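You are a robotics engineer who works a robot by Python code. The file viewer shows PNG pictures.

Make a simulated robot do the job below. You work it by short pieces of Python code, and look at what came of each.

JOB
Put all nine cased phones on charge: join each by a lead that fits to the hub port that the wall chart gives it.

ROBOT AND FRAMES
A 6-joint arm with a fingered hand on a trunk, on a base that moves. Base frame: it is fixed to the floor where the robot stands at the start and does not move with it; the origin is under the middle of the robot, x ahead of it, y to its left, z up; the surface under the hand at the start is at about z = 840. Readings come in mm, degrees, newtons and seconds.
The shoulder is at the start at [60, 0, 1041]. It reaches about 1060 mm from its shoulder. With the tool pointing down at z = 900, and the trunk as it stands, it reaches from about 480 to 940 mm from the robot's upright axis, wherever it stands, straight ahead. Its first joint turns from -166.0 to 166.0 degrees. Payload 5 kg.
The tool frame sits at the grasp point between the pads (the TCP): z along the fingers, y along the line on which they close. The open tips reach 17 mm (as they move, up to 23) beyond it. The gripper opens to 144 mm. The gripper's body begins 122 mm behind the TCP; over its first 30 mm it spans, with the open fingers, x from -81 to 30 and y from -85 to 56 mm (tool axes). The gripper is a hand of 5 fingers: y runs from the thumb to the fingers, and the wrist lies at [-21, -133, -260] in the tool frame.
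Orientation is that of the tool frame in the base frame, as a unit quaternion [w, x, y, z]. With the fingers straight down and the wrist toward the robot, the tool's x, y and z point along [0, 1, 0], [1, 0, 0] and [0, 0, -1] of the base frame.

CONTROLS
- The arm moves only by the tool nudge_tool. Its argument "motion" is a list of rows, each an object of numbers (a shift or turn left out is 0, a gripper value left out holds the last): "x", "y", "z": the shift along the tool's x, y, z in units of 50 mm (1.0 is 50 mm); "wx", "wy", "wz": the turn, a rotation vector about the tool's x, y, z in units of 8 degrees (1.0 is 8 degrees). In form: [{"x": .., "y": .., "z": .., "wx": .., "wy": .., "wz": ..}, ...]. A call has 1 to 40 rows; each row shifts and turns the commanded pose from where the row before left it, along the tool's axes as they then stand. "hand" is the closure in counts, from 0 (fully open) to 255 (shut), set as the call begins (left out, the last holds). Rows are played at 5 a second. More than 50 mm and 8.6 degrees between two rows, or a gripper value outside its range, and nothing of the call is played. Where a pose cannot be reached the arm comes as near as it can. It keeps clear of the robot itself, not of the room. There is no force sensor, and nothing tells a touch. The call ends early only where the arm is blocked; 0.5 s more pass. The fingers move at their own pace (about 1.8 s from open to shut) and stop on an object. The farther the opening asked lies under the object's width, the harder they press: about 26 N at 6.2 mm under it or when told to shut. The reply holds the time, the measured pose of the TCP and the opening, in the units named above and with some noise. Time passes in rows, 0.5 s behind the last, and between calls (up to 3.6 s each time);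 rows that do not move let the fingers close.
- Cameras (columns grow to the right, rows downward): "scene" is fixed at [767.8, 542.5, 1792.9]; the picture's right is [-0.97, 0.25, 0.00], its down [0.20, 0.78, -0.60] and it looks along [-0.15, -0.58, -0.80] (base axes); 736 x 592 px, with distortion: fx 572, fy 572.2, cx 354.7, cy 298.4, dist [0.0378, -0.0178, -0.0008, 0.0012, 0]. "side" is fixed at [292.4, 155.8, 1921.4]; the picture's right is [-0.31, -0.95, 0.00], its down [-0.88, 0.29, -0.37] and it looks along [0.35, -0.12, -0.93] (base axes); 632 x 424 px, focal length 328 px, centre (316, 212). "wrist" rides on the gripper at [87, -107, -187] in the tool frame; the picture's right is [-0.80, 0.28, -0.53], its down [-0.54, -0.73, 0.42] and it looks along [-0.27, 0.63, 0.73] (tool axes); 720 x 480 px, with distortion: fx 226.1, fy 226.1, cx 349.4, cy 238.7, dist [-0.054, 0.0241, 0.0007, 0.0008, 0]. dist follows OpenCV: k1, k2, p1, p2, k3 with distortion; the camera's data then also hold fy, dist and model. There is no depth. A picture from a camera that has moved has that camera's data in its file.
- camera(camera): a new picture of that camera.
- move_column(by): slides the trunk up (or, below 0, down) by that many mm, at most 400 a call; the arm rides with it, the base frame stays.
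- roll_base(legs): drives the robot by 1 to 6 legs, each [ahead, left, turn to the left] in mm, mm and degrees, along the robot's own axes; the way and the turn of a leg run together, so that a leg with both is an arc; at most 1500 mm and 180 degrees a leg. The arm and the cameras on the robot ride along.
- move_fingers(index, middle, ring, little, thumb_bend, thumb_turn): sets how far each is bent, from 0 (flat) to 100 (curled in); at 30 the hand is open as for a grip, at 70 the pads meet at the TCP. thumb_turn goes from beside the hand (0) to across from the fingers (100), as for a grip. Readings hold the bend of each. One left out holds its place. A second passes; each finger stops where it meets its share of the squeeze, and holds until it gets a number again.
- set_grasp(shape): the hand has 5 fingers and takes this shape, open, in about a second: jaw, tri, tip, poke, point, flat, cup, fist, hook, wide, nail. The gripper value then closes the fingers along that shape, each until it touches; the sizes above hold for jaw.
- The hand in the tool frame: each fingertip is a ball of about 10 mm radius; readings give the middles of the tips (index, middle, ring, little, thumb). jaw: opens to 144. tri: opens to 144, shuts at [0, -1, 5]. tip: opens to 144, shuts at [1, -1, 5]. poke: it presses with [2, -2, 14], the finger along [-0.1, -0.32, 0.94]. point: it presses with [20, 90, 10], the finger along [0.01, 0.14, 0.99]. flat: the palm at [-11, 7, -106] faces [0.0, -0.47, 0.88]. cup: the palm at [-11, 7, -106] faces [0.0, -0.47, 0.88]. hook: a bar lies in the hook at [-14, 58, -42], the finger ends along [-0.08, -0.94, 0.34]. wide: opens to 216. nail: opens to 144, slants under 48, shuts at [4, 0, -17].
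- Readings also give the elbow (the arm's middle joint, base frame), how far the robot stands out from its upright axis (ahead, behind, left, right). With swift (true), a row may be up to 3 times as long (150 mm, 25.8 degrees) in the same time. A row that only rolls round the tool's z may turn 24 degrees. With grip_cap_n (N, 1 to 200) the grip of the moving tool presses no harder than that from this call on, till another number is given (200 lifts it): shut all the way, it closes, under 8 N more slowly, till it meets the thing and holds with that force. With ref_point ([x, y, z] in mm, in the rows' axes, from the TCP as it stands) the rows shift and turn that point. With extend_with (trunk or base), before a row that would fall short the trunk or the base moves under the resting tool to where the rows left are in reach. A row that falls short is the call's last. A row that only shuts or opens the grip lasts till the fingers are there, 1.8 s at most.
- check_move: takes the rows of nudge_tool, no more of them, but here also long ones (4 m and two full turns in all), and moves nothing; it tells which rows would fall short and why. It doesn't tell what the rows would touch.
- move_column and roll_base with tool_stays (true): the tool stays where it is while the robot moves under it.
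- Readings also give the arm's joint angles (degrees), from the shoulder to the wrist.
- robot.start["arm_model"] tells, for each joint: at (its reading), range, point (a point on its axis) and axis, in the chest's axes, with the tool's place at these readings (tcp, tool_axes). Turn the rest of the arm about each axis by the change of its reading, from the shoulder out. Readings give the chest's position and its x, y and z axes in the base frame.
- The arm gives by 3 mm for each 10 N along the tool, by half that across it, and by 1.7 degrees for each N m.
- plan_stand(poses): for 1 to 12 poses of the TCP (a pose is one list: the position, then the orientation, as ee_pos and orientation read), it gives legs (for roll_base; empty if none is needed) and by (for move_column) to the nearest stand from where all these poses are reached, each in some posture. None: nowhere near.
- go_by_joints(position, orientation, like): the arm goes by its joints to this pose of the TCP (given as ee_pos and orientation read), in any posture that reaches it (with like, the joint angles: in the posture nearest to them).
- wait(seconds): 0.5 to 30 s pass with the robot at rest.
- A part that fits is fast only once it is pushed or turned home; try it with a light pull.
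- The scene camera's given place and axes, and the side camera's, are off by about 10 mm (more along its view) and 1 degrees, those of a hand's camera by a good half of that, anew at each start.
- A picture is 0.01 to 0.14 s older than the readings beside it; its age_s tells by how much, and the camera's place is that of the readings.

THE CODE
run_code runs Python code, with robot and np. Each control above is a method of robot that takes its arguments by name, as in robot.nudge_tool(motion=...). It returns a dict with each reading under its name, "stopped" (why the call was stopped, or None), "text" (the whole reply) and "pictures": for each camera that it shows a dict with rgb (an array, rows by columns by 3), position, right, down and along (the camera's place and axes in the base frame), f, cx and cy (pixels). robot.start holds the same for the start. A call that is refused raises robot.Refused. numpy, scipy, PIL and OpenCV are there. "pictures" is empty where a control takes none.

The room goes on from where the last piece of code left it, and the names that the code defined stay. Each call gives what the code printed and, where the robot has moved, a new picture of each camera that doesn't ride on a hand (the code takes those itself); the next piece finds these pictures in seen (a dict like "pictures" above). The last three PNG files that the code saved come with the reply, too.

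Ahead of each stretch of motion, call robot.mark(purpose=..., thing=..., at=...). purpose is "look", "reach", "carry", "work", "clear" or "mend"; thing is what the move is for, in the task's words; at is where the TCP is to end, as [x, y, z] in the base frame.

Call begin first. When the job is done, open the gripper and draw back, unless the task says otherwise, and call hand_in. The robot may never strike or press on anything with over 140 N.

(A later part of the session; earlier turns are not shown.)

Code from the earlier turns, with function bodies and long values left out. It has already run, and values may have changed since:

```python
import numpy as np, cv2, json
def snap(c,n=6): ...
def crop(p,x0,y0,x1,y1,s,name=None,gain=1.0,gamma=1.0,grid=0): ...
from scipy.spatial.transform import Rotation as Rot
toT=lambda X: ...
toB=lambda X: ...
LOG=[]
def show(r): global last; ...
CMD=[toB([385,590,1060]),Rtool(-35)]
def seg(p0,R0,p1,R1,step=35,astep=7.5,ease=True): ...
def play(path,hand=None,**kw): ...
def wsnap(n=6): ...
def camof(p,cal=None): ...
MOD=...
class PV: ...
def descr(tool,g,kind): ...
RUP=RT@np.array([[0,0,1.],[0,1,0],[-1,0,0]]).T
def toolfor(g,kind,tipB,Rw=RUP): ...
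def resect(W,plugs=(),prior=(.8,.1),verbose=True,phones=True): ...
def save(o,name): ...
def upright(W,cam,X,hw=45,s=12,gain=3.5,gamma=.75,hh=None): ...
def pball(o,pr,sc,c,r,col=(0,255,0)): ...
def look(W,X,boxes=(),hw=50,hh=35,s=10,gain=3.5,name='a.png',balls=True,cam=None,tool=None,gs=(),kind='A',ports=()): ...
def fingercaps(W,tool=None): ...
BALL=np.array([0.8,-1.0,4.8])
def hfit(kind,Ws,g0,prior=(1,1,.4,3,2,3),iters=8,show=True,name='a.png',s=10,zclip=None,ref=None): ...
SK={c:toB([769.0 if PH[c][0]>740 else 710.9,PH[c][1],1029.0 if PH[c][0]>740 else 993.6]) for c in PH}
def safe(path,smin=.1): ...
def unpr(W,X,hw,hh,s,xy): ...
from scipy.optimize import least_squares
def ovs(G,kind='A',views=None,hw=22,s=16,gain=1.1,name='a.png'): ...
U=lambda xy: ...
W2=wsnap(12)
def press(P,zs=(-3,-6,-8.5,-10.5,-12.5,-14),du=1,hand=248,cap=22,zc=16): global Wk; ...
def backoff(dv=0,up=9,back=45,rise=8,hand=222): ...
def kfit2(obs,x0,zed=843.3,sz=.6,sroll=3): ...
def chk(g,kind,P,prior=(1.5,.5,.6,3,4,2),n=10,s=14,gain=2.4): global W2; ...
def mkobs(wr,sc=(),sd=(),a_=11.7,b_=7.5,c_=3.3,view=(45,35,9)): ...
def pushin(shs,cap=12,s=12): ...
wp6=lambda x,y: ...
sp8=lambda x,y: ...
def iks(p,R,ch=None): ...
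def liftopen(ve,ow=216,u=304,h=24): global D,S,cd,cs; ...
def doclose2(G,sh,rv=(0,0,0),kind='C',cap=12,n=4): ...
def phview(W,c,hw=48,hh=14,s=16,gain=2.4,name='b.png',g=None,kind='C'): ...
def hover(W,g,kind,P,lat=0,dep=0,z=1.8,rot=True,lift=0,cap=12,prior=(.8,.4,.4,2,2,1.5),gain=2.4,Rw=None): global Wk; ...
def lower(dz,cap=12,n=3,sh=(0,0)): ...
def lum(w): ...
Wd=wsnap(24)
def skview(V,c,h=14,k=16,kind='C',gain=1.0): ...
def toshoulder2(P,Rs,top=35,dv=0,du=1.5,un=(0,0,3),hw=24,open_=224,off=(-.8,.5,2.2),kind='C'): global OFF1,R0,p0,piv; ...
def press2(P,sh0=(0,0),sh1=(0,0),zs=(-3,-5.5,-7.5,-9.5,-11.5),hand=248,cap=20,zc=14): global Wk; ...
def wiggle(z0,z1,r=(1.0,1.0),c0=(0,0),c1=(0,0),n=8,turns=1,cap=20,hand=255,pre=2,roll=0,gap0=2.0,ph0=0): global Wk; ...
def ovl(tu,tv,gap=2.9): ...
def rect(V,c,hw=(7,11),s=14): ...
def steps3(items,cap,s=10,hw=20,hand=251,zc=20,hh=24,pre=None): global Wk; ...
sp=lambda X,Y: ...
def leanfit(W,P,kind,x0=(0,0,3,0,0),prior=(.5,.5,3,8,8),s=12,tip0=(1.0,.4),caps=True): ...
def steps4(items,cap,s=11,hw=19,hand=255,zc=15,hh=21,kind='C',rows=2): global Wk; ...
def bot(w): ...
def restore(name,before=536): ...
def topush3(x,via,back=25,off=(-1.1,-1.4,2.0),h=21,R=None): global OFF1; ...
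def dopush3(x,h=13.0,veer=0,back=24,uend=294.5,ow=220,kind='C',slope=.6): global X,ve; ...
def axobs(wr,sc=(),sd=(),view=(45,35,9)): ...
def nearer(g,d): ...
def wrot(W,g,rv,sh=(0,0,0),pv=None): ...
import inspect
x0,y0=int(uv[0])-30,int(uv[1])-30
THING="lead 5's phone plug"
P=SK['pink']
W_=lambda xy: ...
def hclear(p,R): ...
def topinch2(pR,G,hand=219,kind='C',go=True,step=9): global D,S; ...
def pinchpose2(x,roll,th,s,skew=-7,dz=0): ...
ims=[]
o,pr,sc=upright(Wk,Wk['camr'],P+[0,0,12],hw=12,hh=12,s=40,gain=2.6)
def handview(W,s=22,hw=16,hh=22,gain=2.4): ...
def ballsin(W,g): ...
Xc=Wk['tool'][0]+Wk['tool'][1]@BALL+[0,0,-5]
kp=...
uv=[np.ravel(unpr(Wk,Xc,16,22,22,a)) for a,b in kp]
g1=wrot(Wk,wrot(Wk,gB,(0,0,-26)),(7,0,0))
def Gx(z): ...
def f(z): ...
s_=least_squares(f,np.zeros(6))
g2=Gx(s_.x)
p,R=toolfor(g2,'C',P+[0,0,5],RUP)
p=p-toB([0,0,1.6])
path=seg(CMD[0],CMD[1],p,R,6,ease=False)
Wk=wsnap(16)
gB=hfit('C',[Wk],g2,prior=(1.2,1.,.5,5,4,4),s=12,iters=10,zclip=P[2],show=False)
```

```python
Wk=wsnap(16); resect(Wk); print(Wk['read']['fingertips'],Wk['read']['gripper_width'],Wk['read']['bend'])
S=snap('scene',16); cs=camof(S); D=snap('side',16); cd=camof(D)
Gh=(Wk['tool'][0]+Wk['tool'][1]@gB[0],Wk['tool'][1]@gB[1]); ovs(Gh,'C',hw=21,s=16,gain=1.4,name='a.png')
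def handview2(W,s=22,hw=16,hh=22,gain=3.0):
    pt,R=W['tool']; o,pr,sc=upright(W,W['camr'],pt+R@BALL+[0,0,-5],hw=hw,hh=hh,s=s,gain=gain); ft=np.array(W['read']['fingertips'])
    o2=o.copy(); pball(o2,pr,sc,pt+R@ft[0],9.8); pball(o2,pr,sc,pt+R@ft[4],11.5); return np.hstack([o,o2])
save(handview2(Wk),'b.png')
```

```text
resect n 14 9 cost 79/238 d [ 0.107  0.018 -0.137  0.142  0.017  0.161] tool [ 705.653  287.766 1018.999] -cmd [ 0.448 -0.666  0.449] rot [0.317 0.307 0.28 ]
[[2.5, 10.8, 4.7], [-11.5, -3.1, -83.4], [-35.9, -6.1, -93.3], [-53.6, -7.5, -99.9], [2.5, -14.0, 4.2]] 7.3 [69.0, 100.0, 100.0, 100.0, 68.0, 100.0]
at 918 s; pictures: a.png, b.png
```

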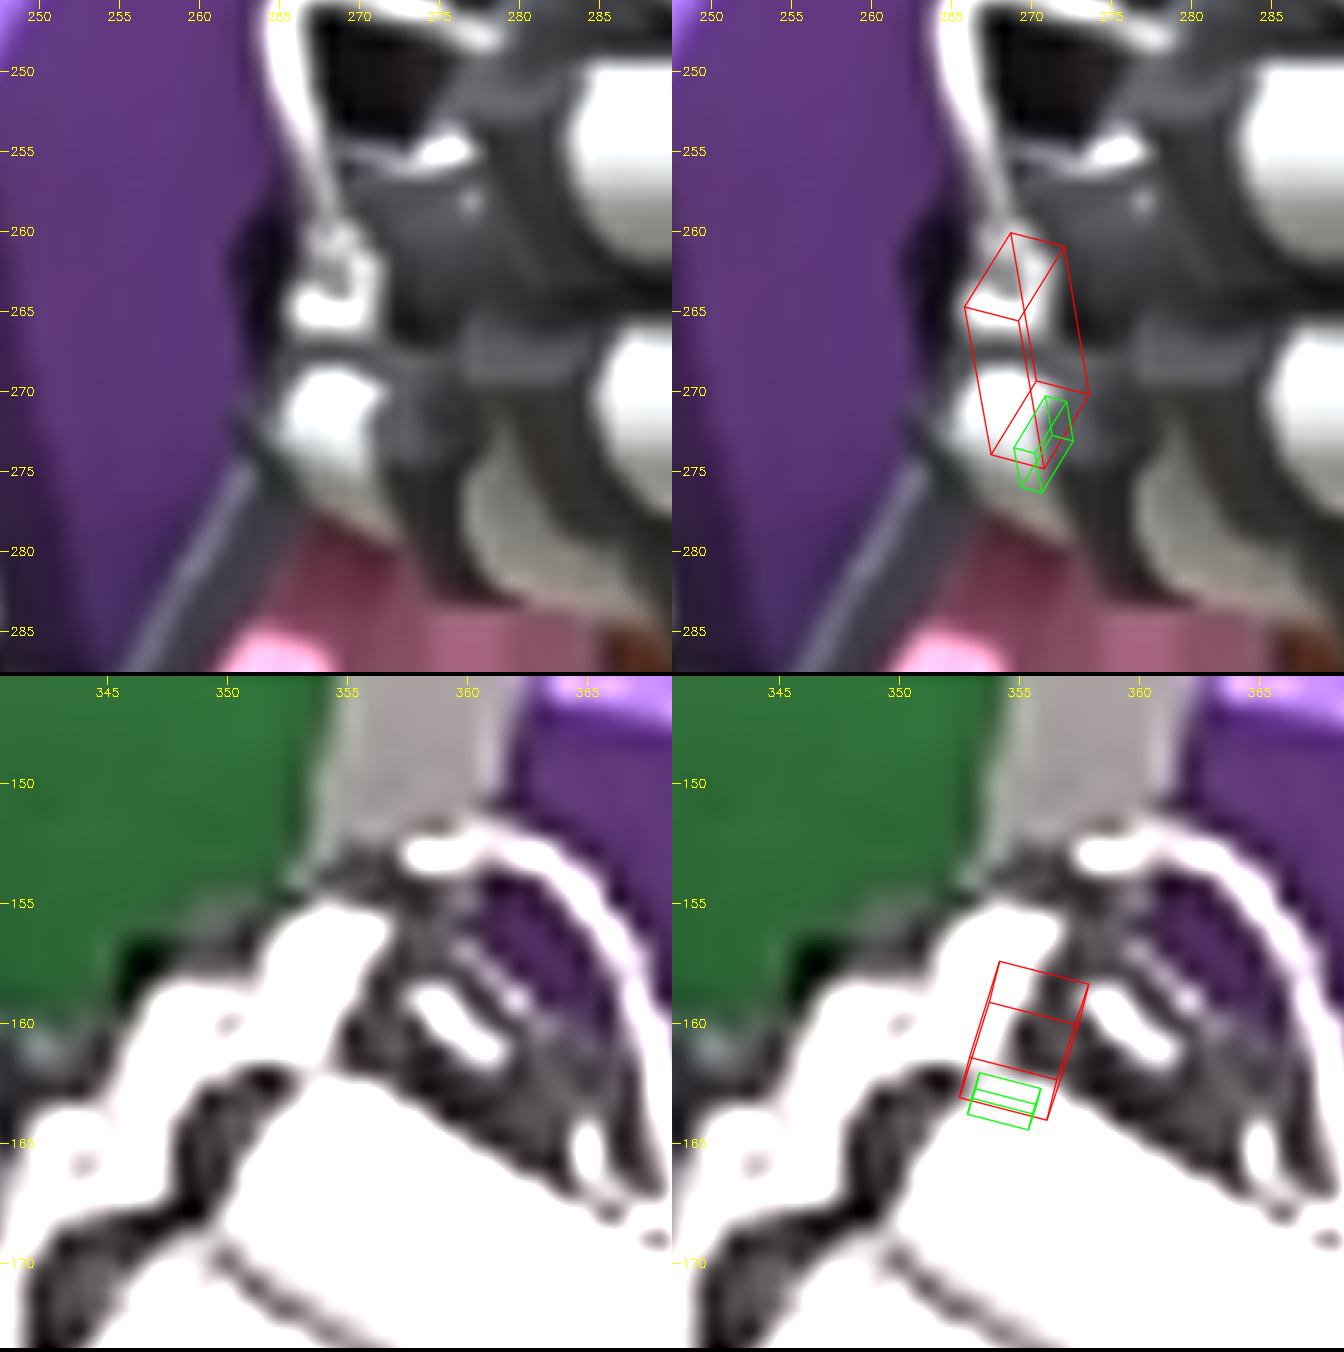

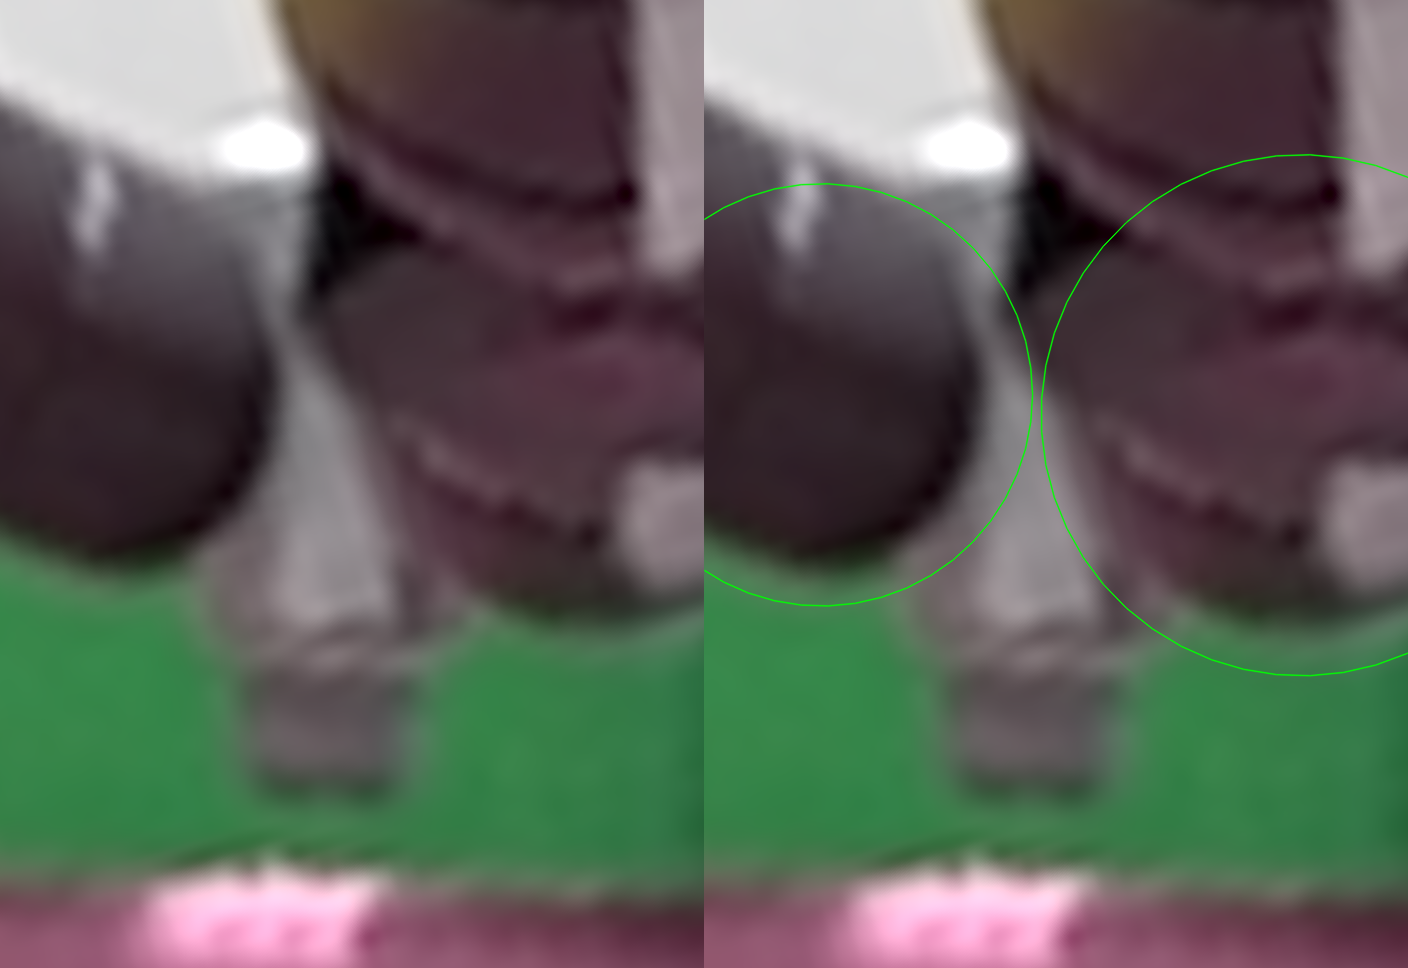

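```python
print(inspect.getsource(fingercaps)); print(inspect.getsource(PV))
uv=np.ravel(cs.proj(Gh[0])); x0,y0=int(uv[0])-14,int(uv[1])-30
o=crop(S,x0,y0,x0+26,y0+44,26,gain=.95,grid=2); save(o,'a.png')
print(toT(cs.pos))
```

```text
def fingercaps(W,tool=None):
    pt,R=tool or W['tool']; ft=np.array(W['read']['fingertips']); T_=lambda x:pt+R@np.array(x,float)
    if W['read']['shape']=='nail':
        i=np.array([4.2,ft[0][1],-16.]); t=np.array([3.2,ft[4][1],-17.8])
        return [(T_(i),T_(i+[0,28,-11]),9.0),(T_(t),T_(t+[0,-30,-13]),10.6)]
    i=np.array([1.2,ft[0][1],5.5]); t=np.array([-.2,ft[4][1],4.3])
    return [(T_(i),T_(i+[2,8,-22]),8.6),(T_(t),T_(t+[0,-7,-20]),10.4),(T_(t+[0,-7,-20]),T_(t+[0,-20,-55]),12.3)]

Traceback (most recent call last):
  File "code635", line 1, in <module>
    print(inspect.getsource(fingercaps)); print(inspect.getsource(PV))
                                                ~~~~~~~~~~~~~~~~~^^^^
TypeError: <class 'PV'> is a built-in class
at 918 s; pictures: none, as the robot has not moved
```

```python
uv=np.ravel(cs.proj(Gh[0])); x0,y0=int(uv[0])-14,int(uv[1])-30
o=crop(S,x0,y0,x0+26,y0+44,24,gain=.95,grid=2)
S2=dict(S); S2['camr']=cs; S2['tool']=Wk['tool']; S2['read']=Wk['read']
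outs=[o]
for rz,ry in ((0,5),(50,5)):
    c=Wk['tool'][0]+Wk['tool'][1]@gB[0]
    g0=wrot(Wk,gB,(0,0,rz),pv=c); g0=wrot(Wk,g0,(0,ry,0),pv=c)
    gt=hfit('C',[S2,Wk],g0,prior=(1.5,1.5,1.5,20,8,8),s=12,iters=14,zclip=P[2],show=False); descr(Wk['tool'],gt,'C')
    Gt=(Wk['tool'][0]+Wk['tool'][1]@gt[0],Wk['tool'][1]@gt[1]); outs.append(ovl(o.copy(),cs,x0,y0,24,Gt,'C')); globals()['gt%d'%rz]=gt
save(np.hstack(outs),'a.png'); print(toT(cs.pos))
```

```text
hfit d [-0.301  0.033 -0.378 -4.734 -1.407  3.052] cost 1.13 tip [18.059 -0.674 12.582] balls [-0.5  9.4  5.2] [ -1.9 -14.8  -0.3]
   centre [ 711.693  289.359 1015.747] tip [709.861 289.285 997.438] axis [10.   0.4 99.5] wide [ 9.3 99.6 -1.3]
hfit d [-0.265 -1.029  0.303 11.048  0.474  5.711] cost 1.46 tip [17.767 -2.682 12.946] balls [ 0.2  9.2 -7.2] [-2.6 -5.5 12.6]
   centre [ 711.891  288.415 1015.735] tip [710.584 287.354 997.412] axis [ 7.1  5.8 99.6] wide [-87.   49.2   3.4]
[ 365.223  866.334 1795.897]
at 918 s; pictures: a.png
```

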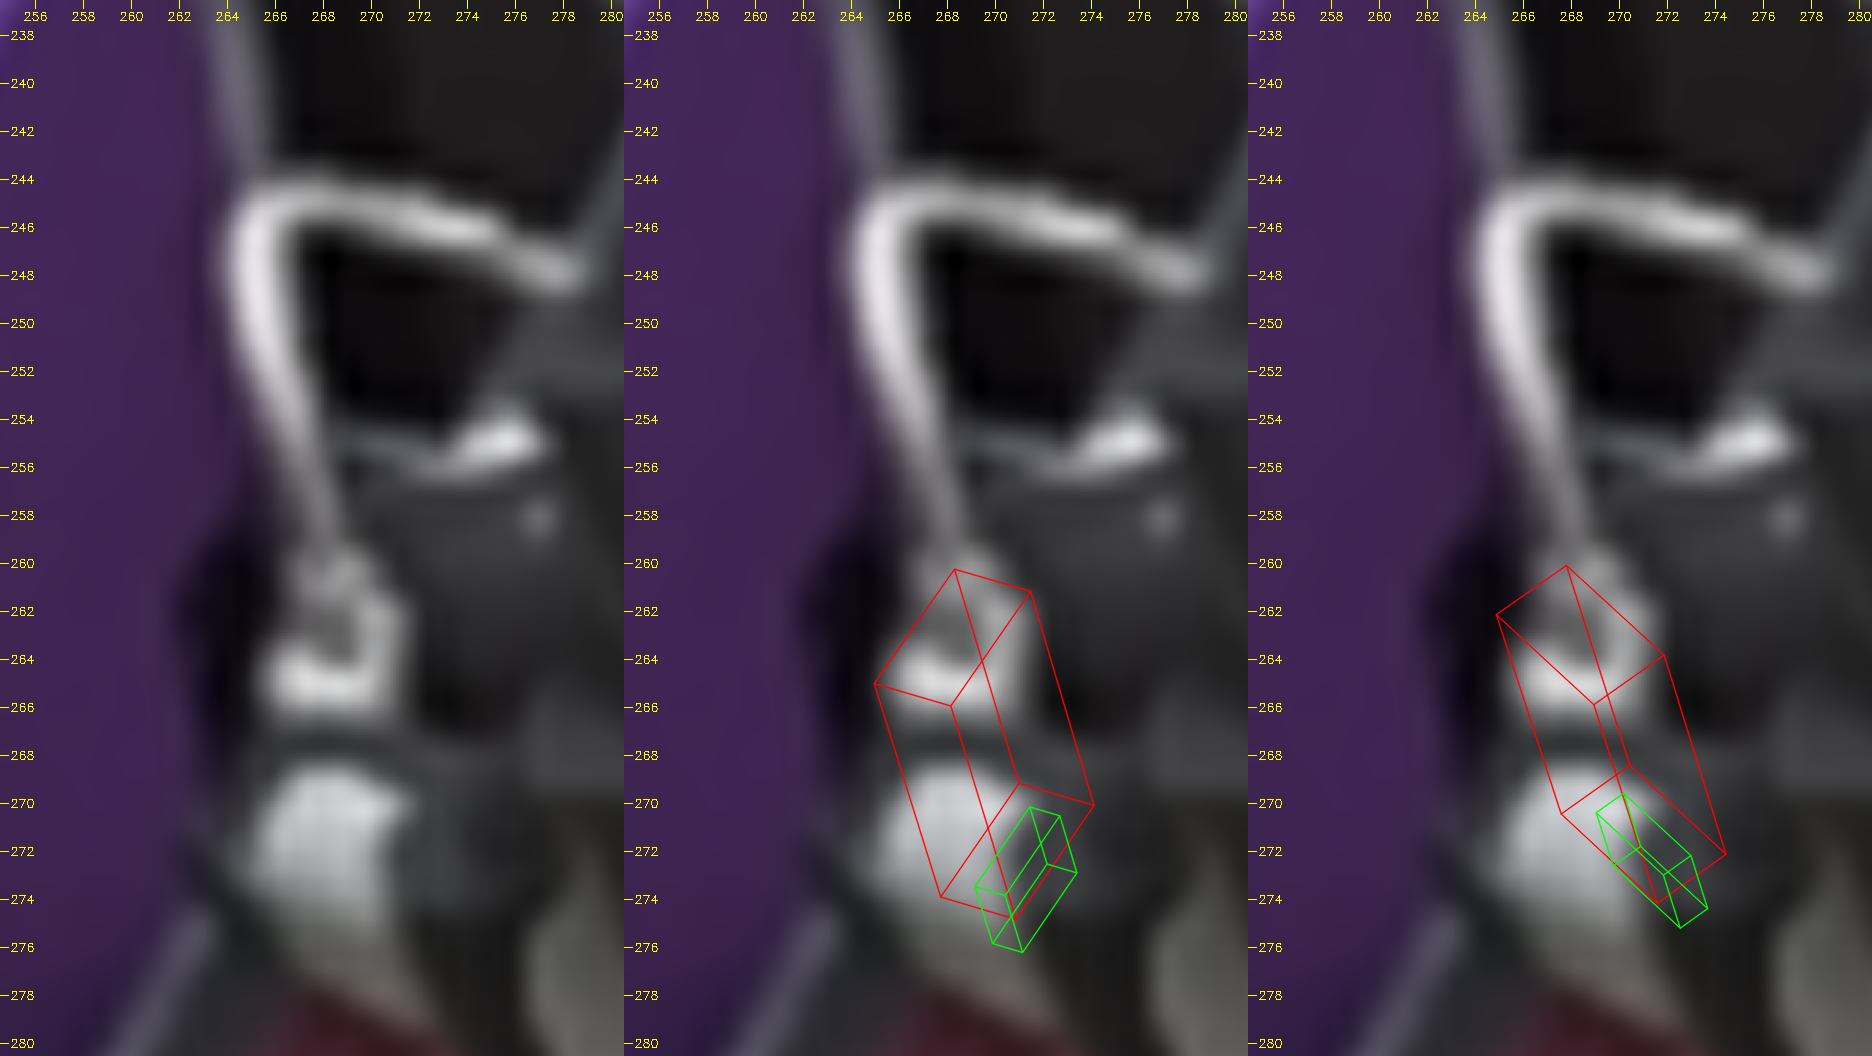

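```python
c=Wk['tool'][0]+Wk['tool'][1]@gt0[0]; g1=wrot(Wk,gt0,(0,0,3),pv=c)
gB=hover(Wk,g1,'C',P,lat=-.1,dep=.5,z=1.8,prior=(.6,.4,.3,2,1,2),gain=2.6)
S=snap('scene',12); cs=camof(S)
Gh=(Wk['tool'][0]+Wk['tool'][1]@gB[0],Wk['tool'][1]@gB[1]); ovs(Gh,'C',views=[(S,cs)],hw=18,s=20,gain=1.1,name='b.png')
```

```text
rows 2 jstep 7 smin 0.40 [ 46.  40. 105. -52. -77. -20.] [ 46.  40. 105. -52. -77. -20.] cam z 982
t 919.1 T [ 705.136  288.535 1016.7  ] alpha 72.3 y [-0.179  0.981  0.068] w 3.4 stop None q [46.3, 39.2, 0.0, 105.3, -52.3, -76.9, -20.0] chest [49.6, 201.7, 1169.8]
   n 2 cmd [ 704.54   289.187 1015.973] meas-cmd [ 0.596 -0.651  0.727] rot [ 0.239 -0.005 -0.085] tips [2.7, 11.8, 6.5] [2.5, -14.0, 4.2]
resect n 15 8 cost 74/226 d [ 0.353  0.379 -0.38   0.052  0.085  0.089] tool [ 705.196  287.962 1017.208] -cmd [ 0.656 -1.224  1.234] rot [0.265 0.025 0.044]
hfit d [-0.438  0.042 -0.002 -0.295  0.064 -0.375] cost 1.30 tip [18.478 -0.636 12.72 ] balls [-0.7 10.9  3.3] [ -1.5 -14.8   0.4]
   centre [ 711.481  289.858 1014.179] tip [711.555 289.976 995.78 ] axis [ -0.4  -0.6 100. ] wide [  1.  100.    0.6]
   tip-target [ 0.65 -0.05  2.18] lat 0.43 dep 0.50 w 3.4
at 919 s; pictures: scene, side, a.png, b.png
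```

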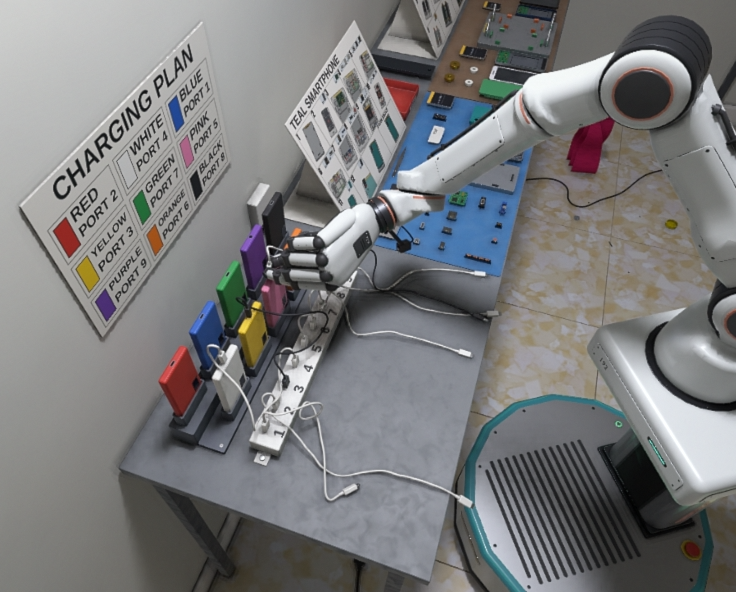

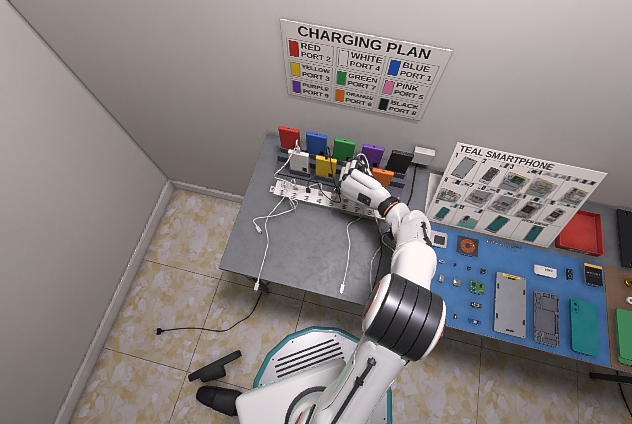

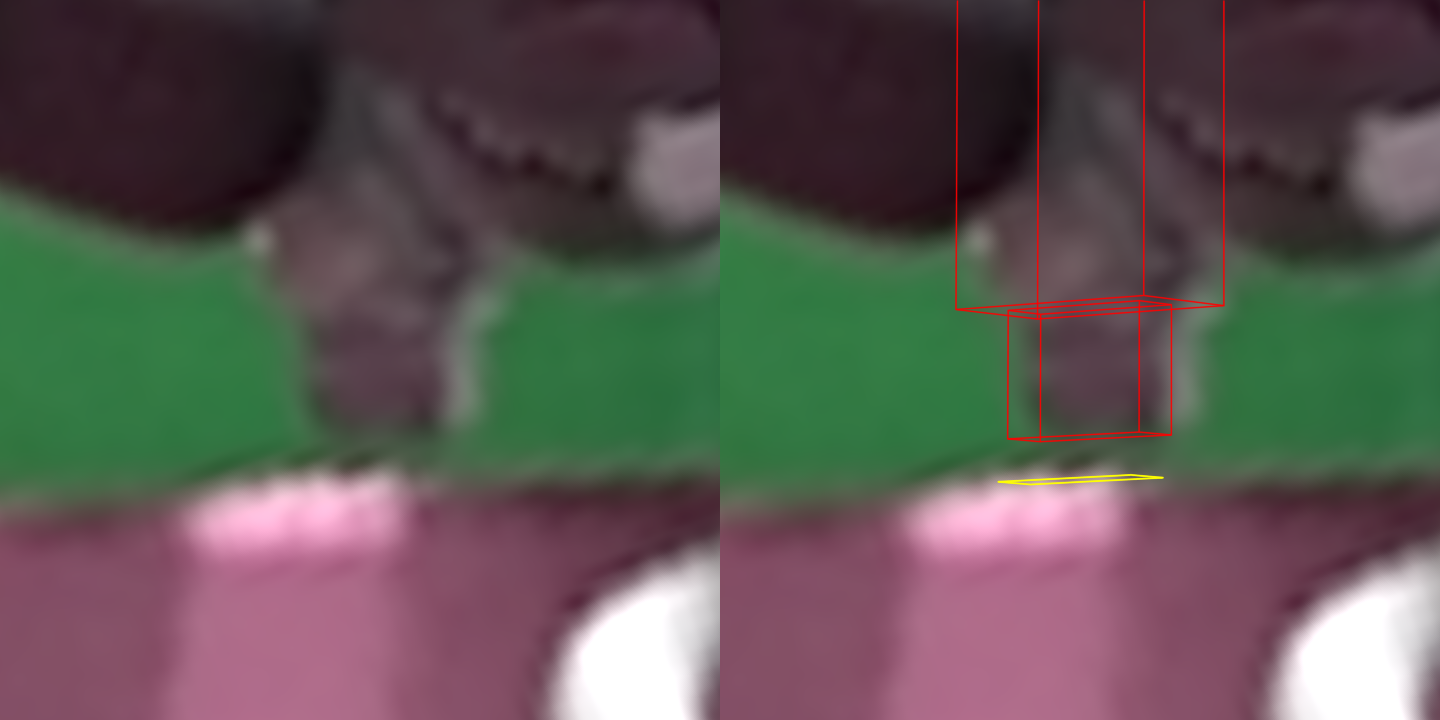

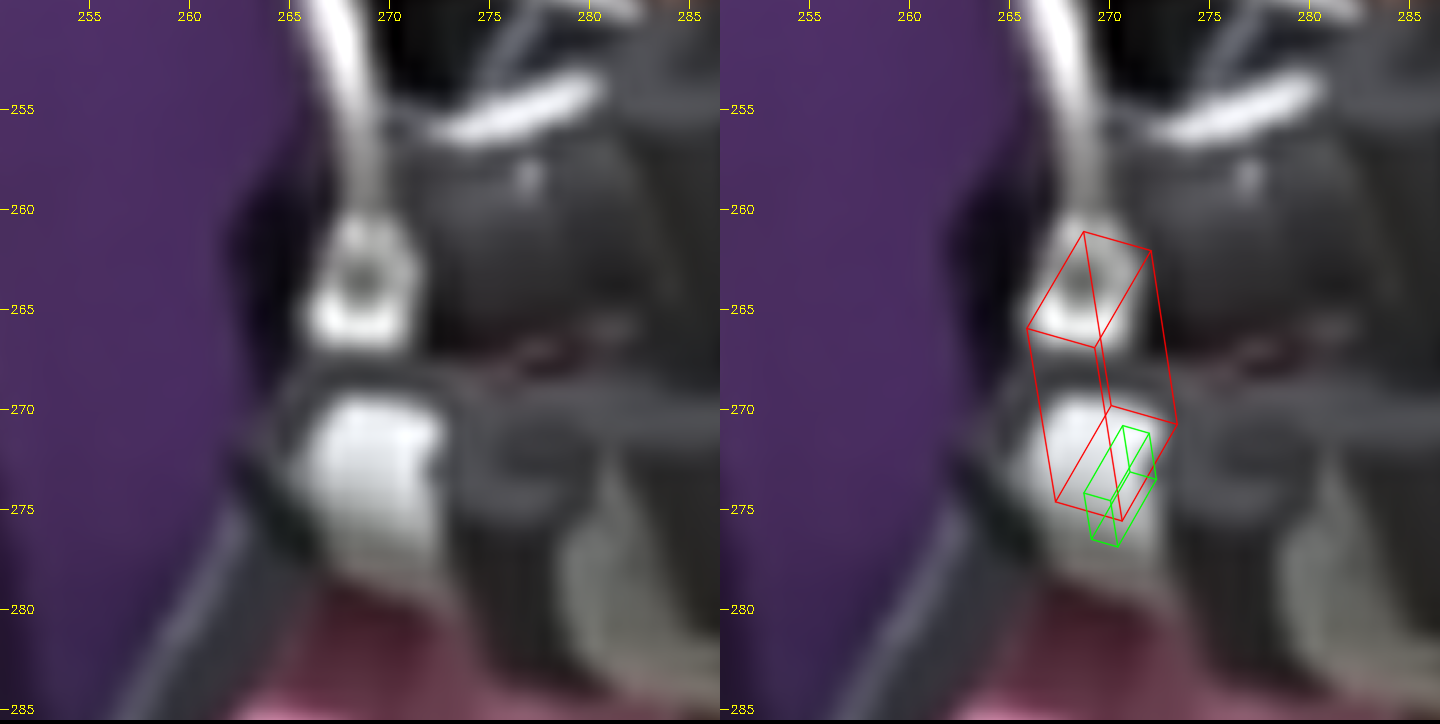

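```python
Wk=wsnap(20); resect(Wk); print(Wk['read']['fingertips'],Wk['read']['gripper_width'],Wk['read']['bend'])
save(handview2(Wk,gain=4.5),'b.png')
save(upright(Wk,Wk['camr'],P+[0,0,10],hw=110,hh=90,s=5,gain=2.6)[0],'a.png')
V=snap('scene',8); save(crop(V,230,200,430,380,6,gain=1.1,grid=20),'c.png')
```

```text
resect n 15 8 cost 76/227 d [ 0.353  0.382 -0.381  0.053  0.084  0.089] tool [ 705.198  287.96  1017.208] -cmd [ 0.658 -1.227  1.234] rot [0.265 0.025 0.044]
[[2.7, 11.8, 6.5], [-12.1, -3.8, -82.4], [-35.3, -6.3, -91.5], [-53.6, -7.5, -99.9], [2.5, -14.0, 4.2]] 3.4 [68.0, 100.0, 100.0, 100.0, 68.0, 100.0]
at 919 s; pictures: b.png, a.png, c.png
```

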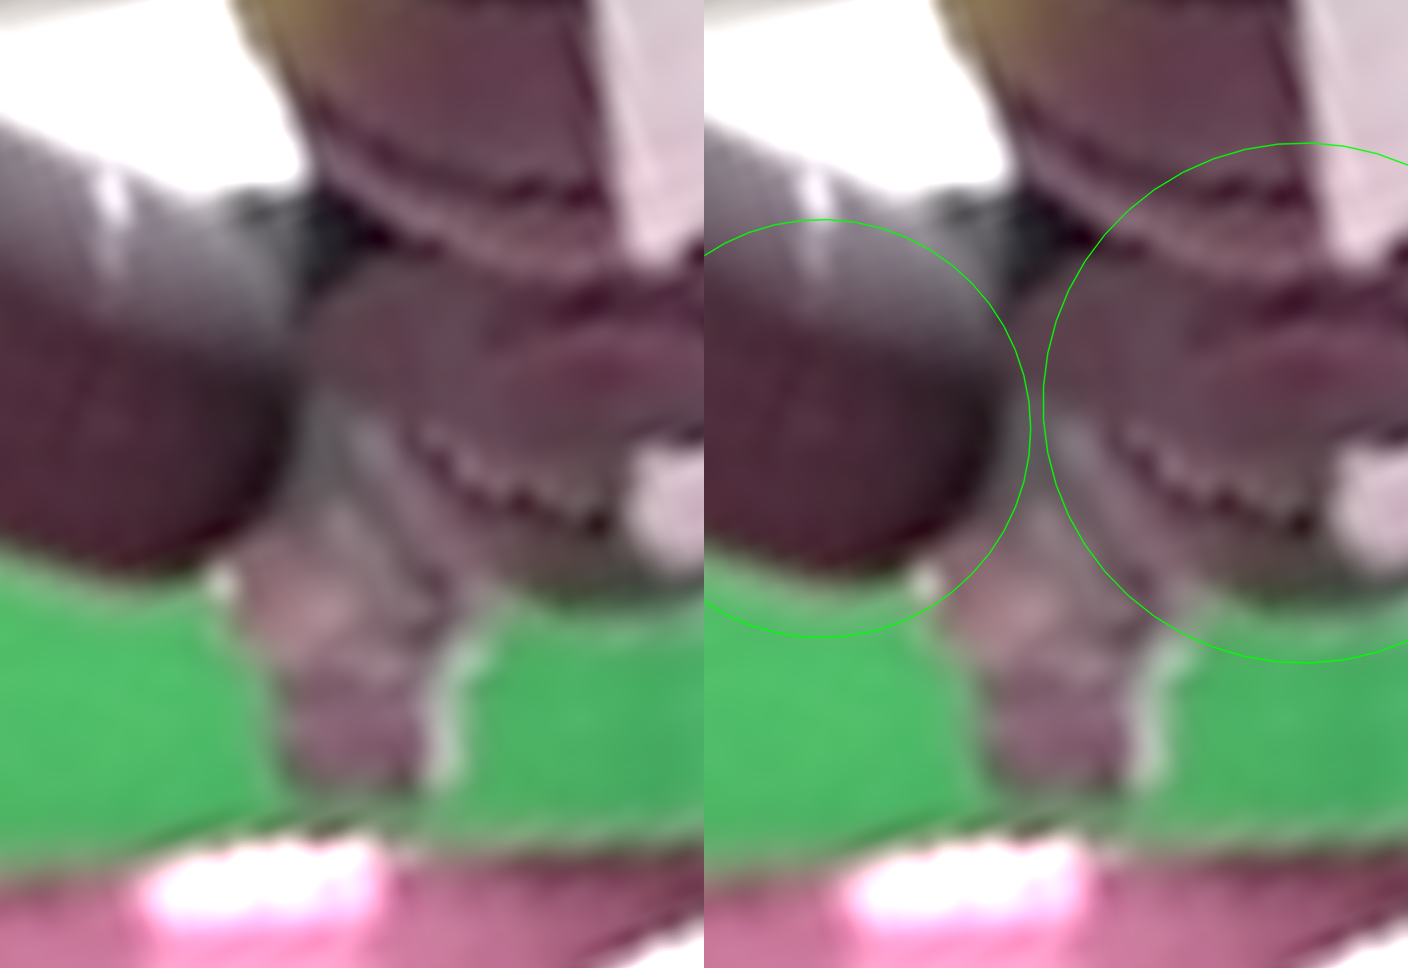

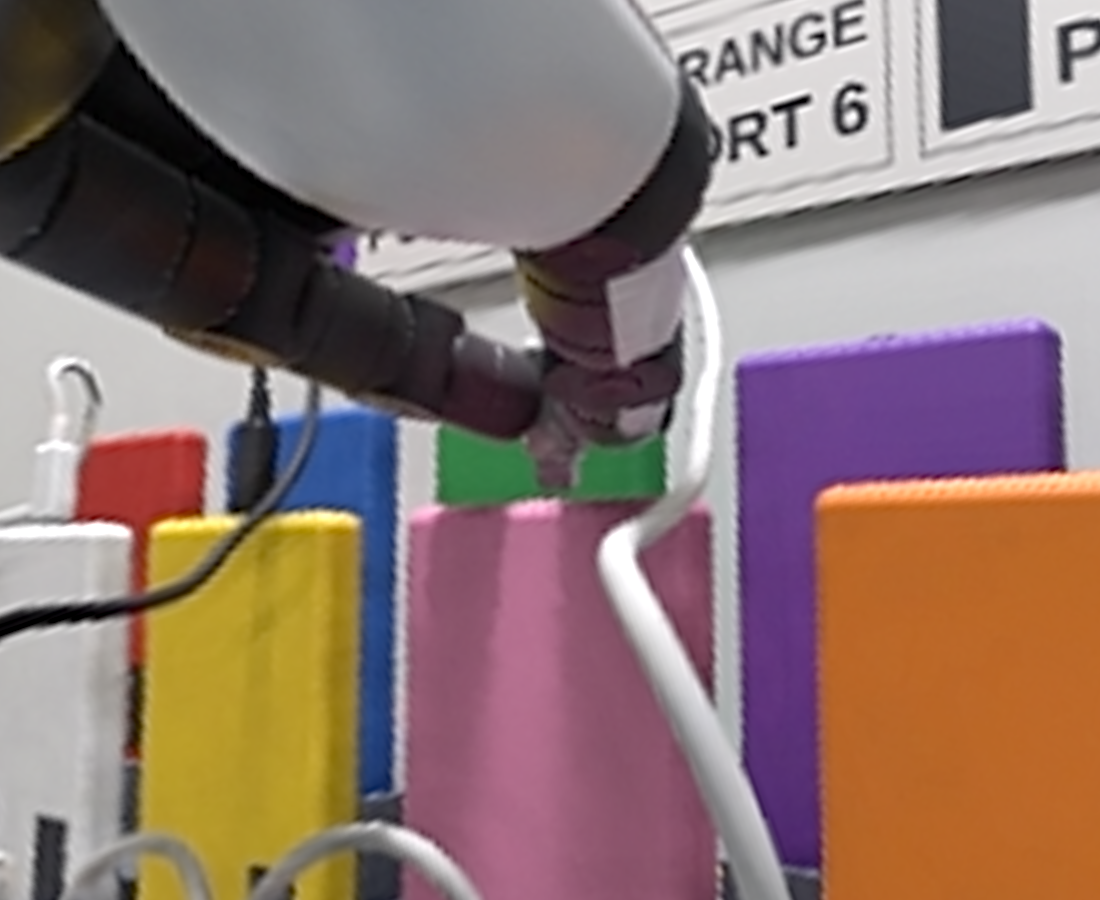

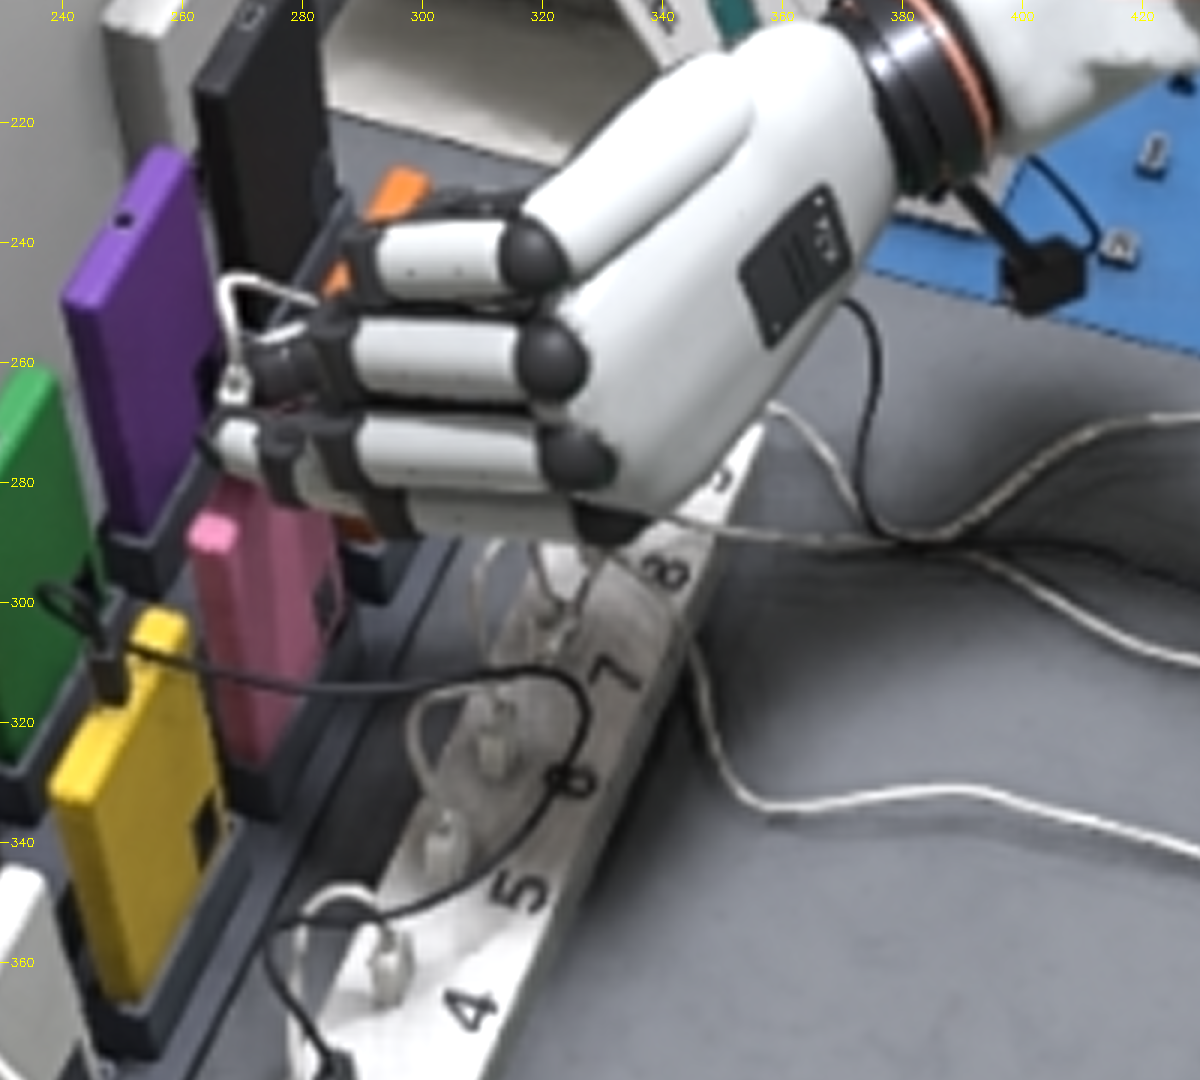

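```python
S=snap('scene',20); cs=camof(S)
def Gup(P,kind,gap=.4,du=0,dv=0): return P+toB([du,dv,gap+MOD[kind][0]]),RUP
ims=[]
for G_,k in ((Gup(SK['white'],'C'),'C'),(Gup(SK['yellow'],'B'),'B'),(Gup(P,'C',gap=8.7),'C')):
    uv=np.ravel(cs.proj(G_[0])); x0,y0=int(uv[0])-10,int(uv[1])-13
    o=crop(S,x0,y0,x0+20,y0+24,26,gain=1.0 if k=='C' else 1.8,grid=2); ims.append(np.vstack([o,ovl(o.copy(),cs,x0,y0,26,G_,k)]))
save(np.hstack(ims),'a.png')
print([ (np.ravel(cs.proj(P+toB(e)))-np.ravel(cs.proj(P))).round(2) for e in np.eye(3)])
```

```text
[array([-0.51, -0.14]), array([-0.22,  0.4 ]), array([-0.06, -0.35])]
at 919 s; pictures: a.png
```

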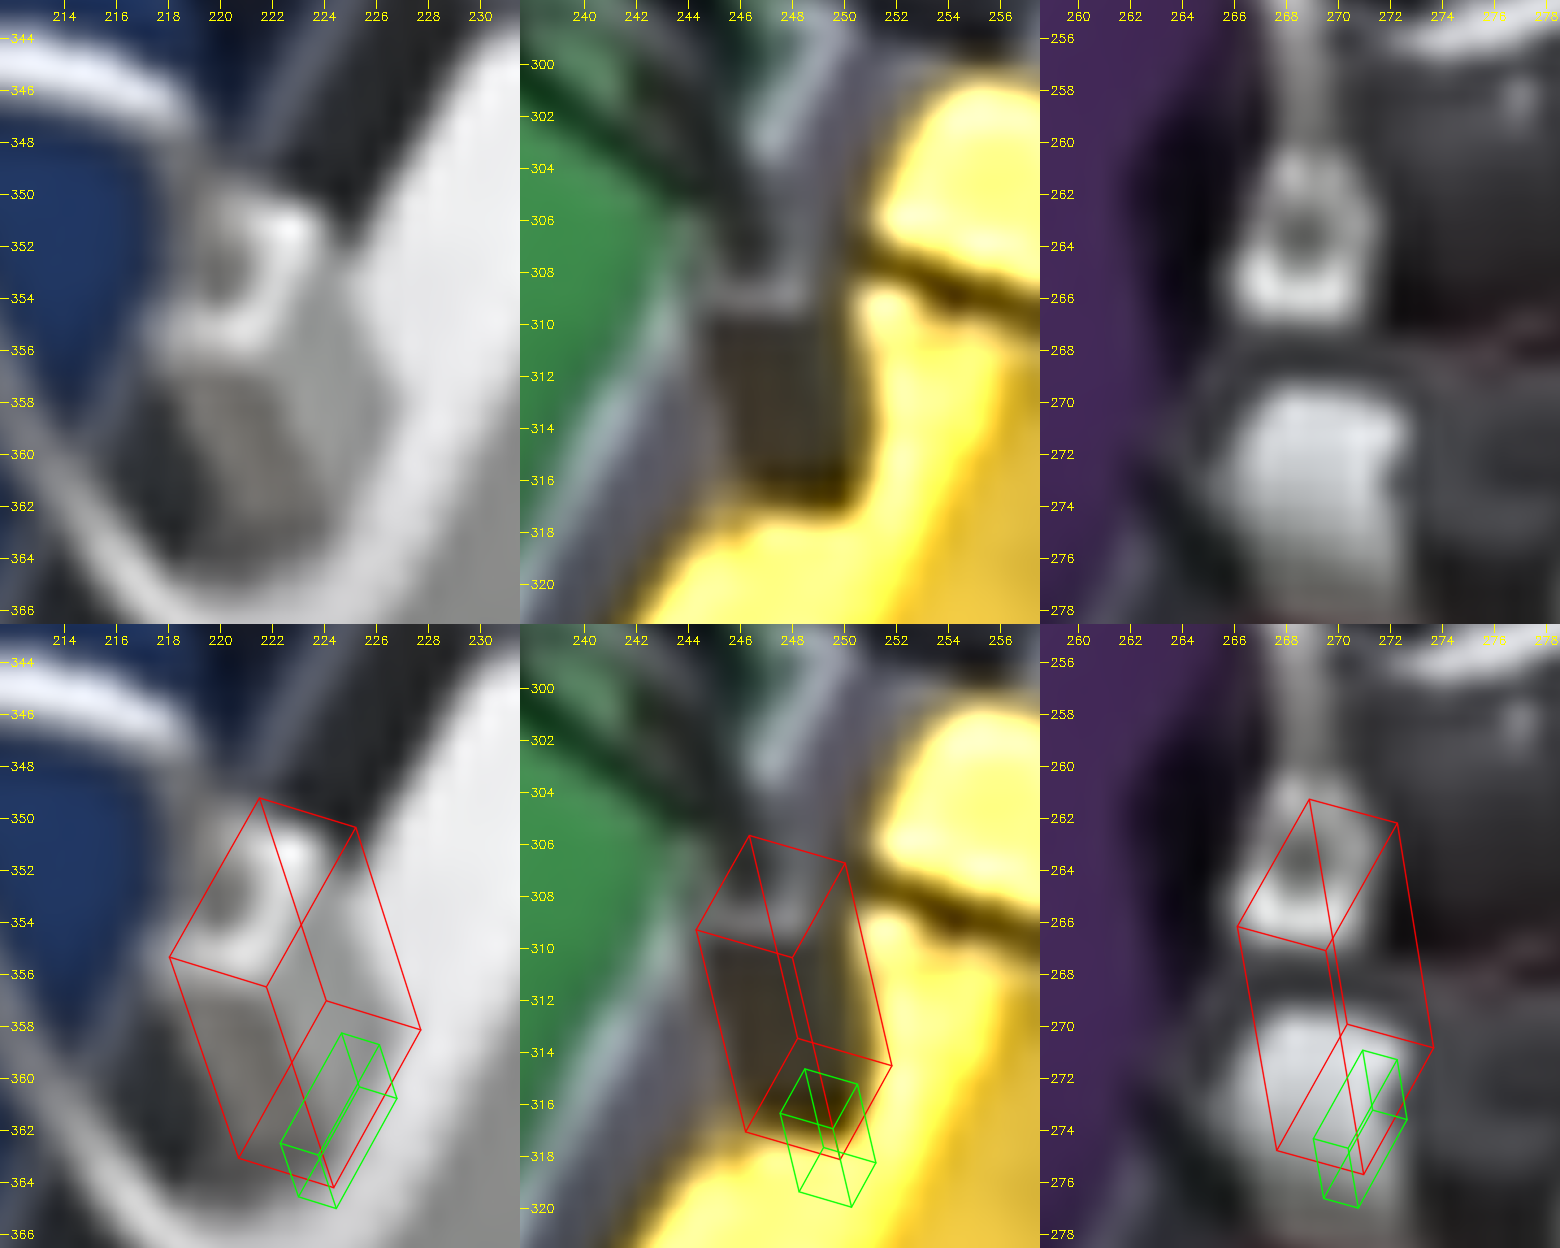

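```python
lower(5.3,sh=(-.35,1.0),n=4,cap=10)
gB=wrot(Wk,gB,(0,0,0),sh=(.7,-.7,0))
g3=chk(gB,'C',P,prior=(1.5,.6,.5,2,3,3),gain=3.4); print(last['fingertips'][0],last['fingertips'][4]); save(handview2(W2,gain=4.0),'b.png')
```

```text
rows 5 jstep 1 smin 0.40 [ 46.  40. 105. -52. -77. -21.] [ 46.  40. 105. -52. -77. -21.] cam z 977
t 920.7 T [ 703.759  289.192 1013.5  ] alpha 72.4 y [-0.184  0.981  0.067] w 5.4 stop None q [46.1, 39.7, 0.0, 105.3, -51.9, -77.0, -20.5] chest [49.4, 202.0, 1169.8]
   n 5 cmd [ 704.19   290.187 1010.673] meas-cmd [-0.431 -0.994  2.827] rot [ 0.234 -0.115  0.172] tips [2.7, 11.8, 6.5] [1.3, -12.3, 3.5]
resect n 15 8 cost 74/230 d [-0.196 -0.323 -0.337  0.068  0.029  0.045] tool [ 704.912  289.56  1013.185] -cmd [ 0.722 -0.627  2.511] rot [ 0.276 -0.042  0.069]
hfit d [ 0.603  0.171  0.115 -0.086  0.733 -0.589] cost 0.89 tip [17.79  -0.992 12.802] balls [-1.5 11.4  3.9] [ -0.5 -12.8   1.6]
   centre [ 711.783  290.928 1010.768] tip [711.645 291.24  992.371] axis [  0.8  -1.7 100. ] wide [  1.1 100.    1.7]
tip-P [ 0.745  1.21  -1.229] w 5.4
[2.7, 11.8, 6.5] [1.3, -12.3, 3.5]
at 921 s; pictures: scene, side, a.png, b.png
```

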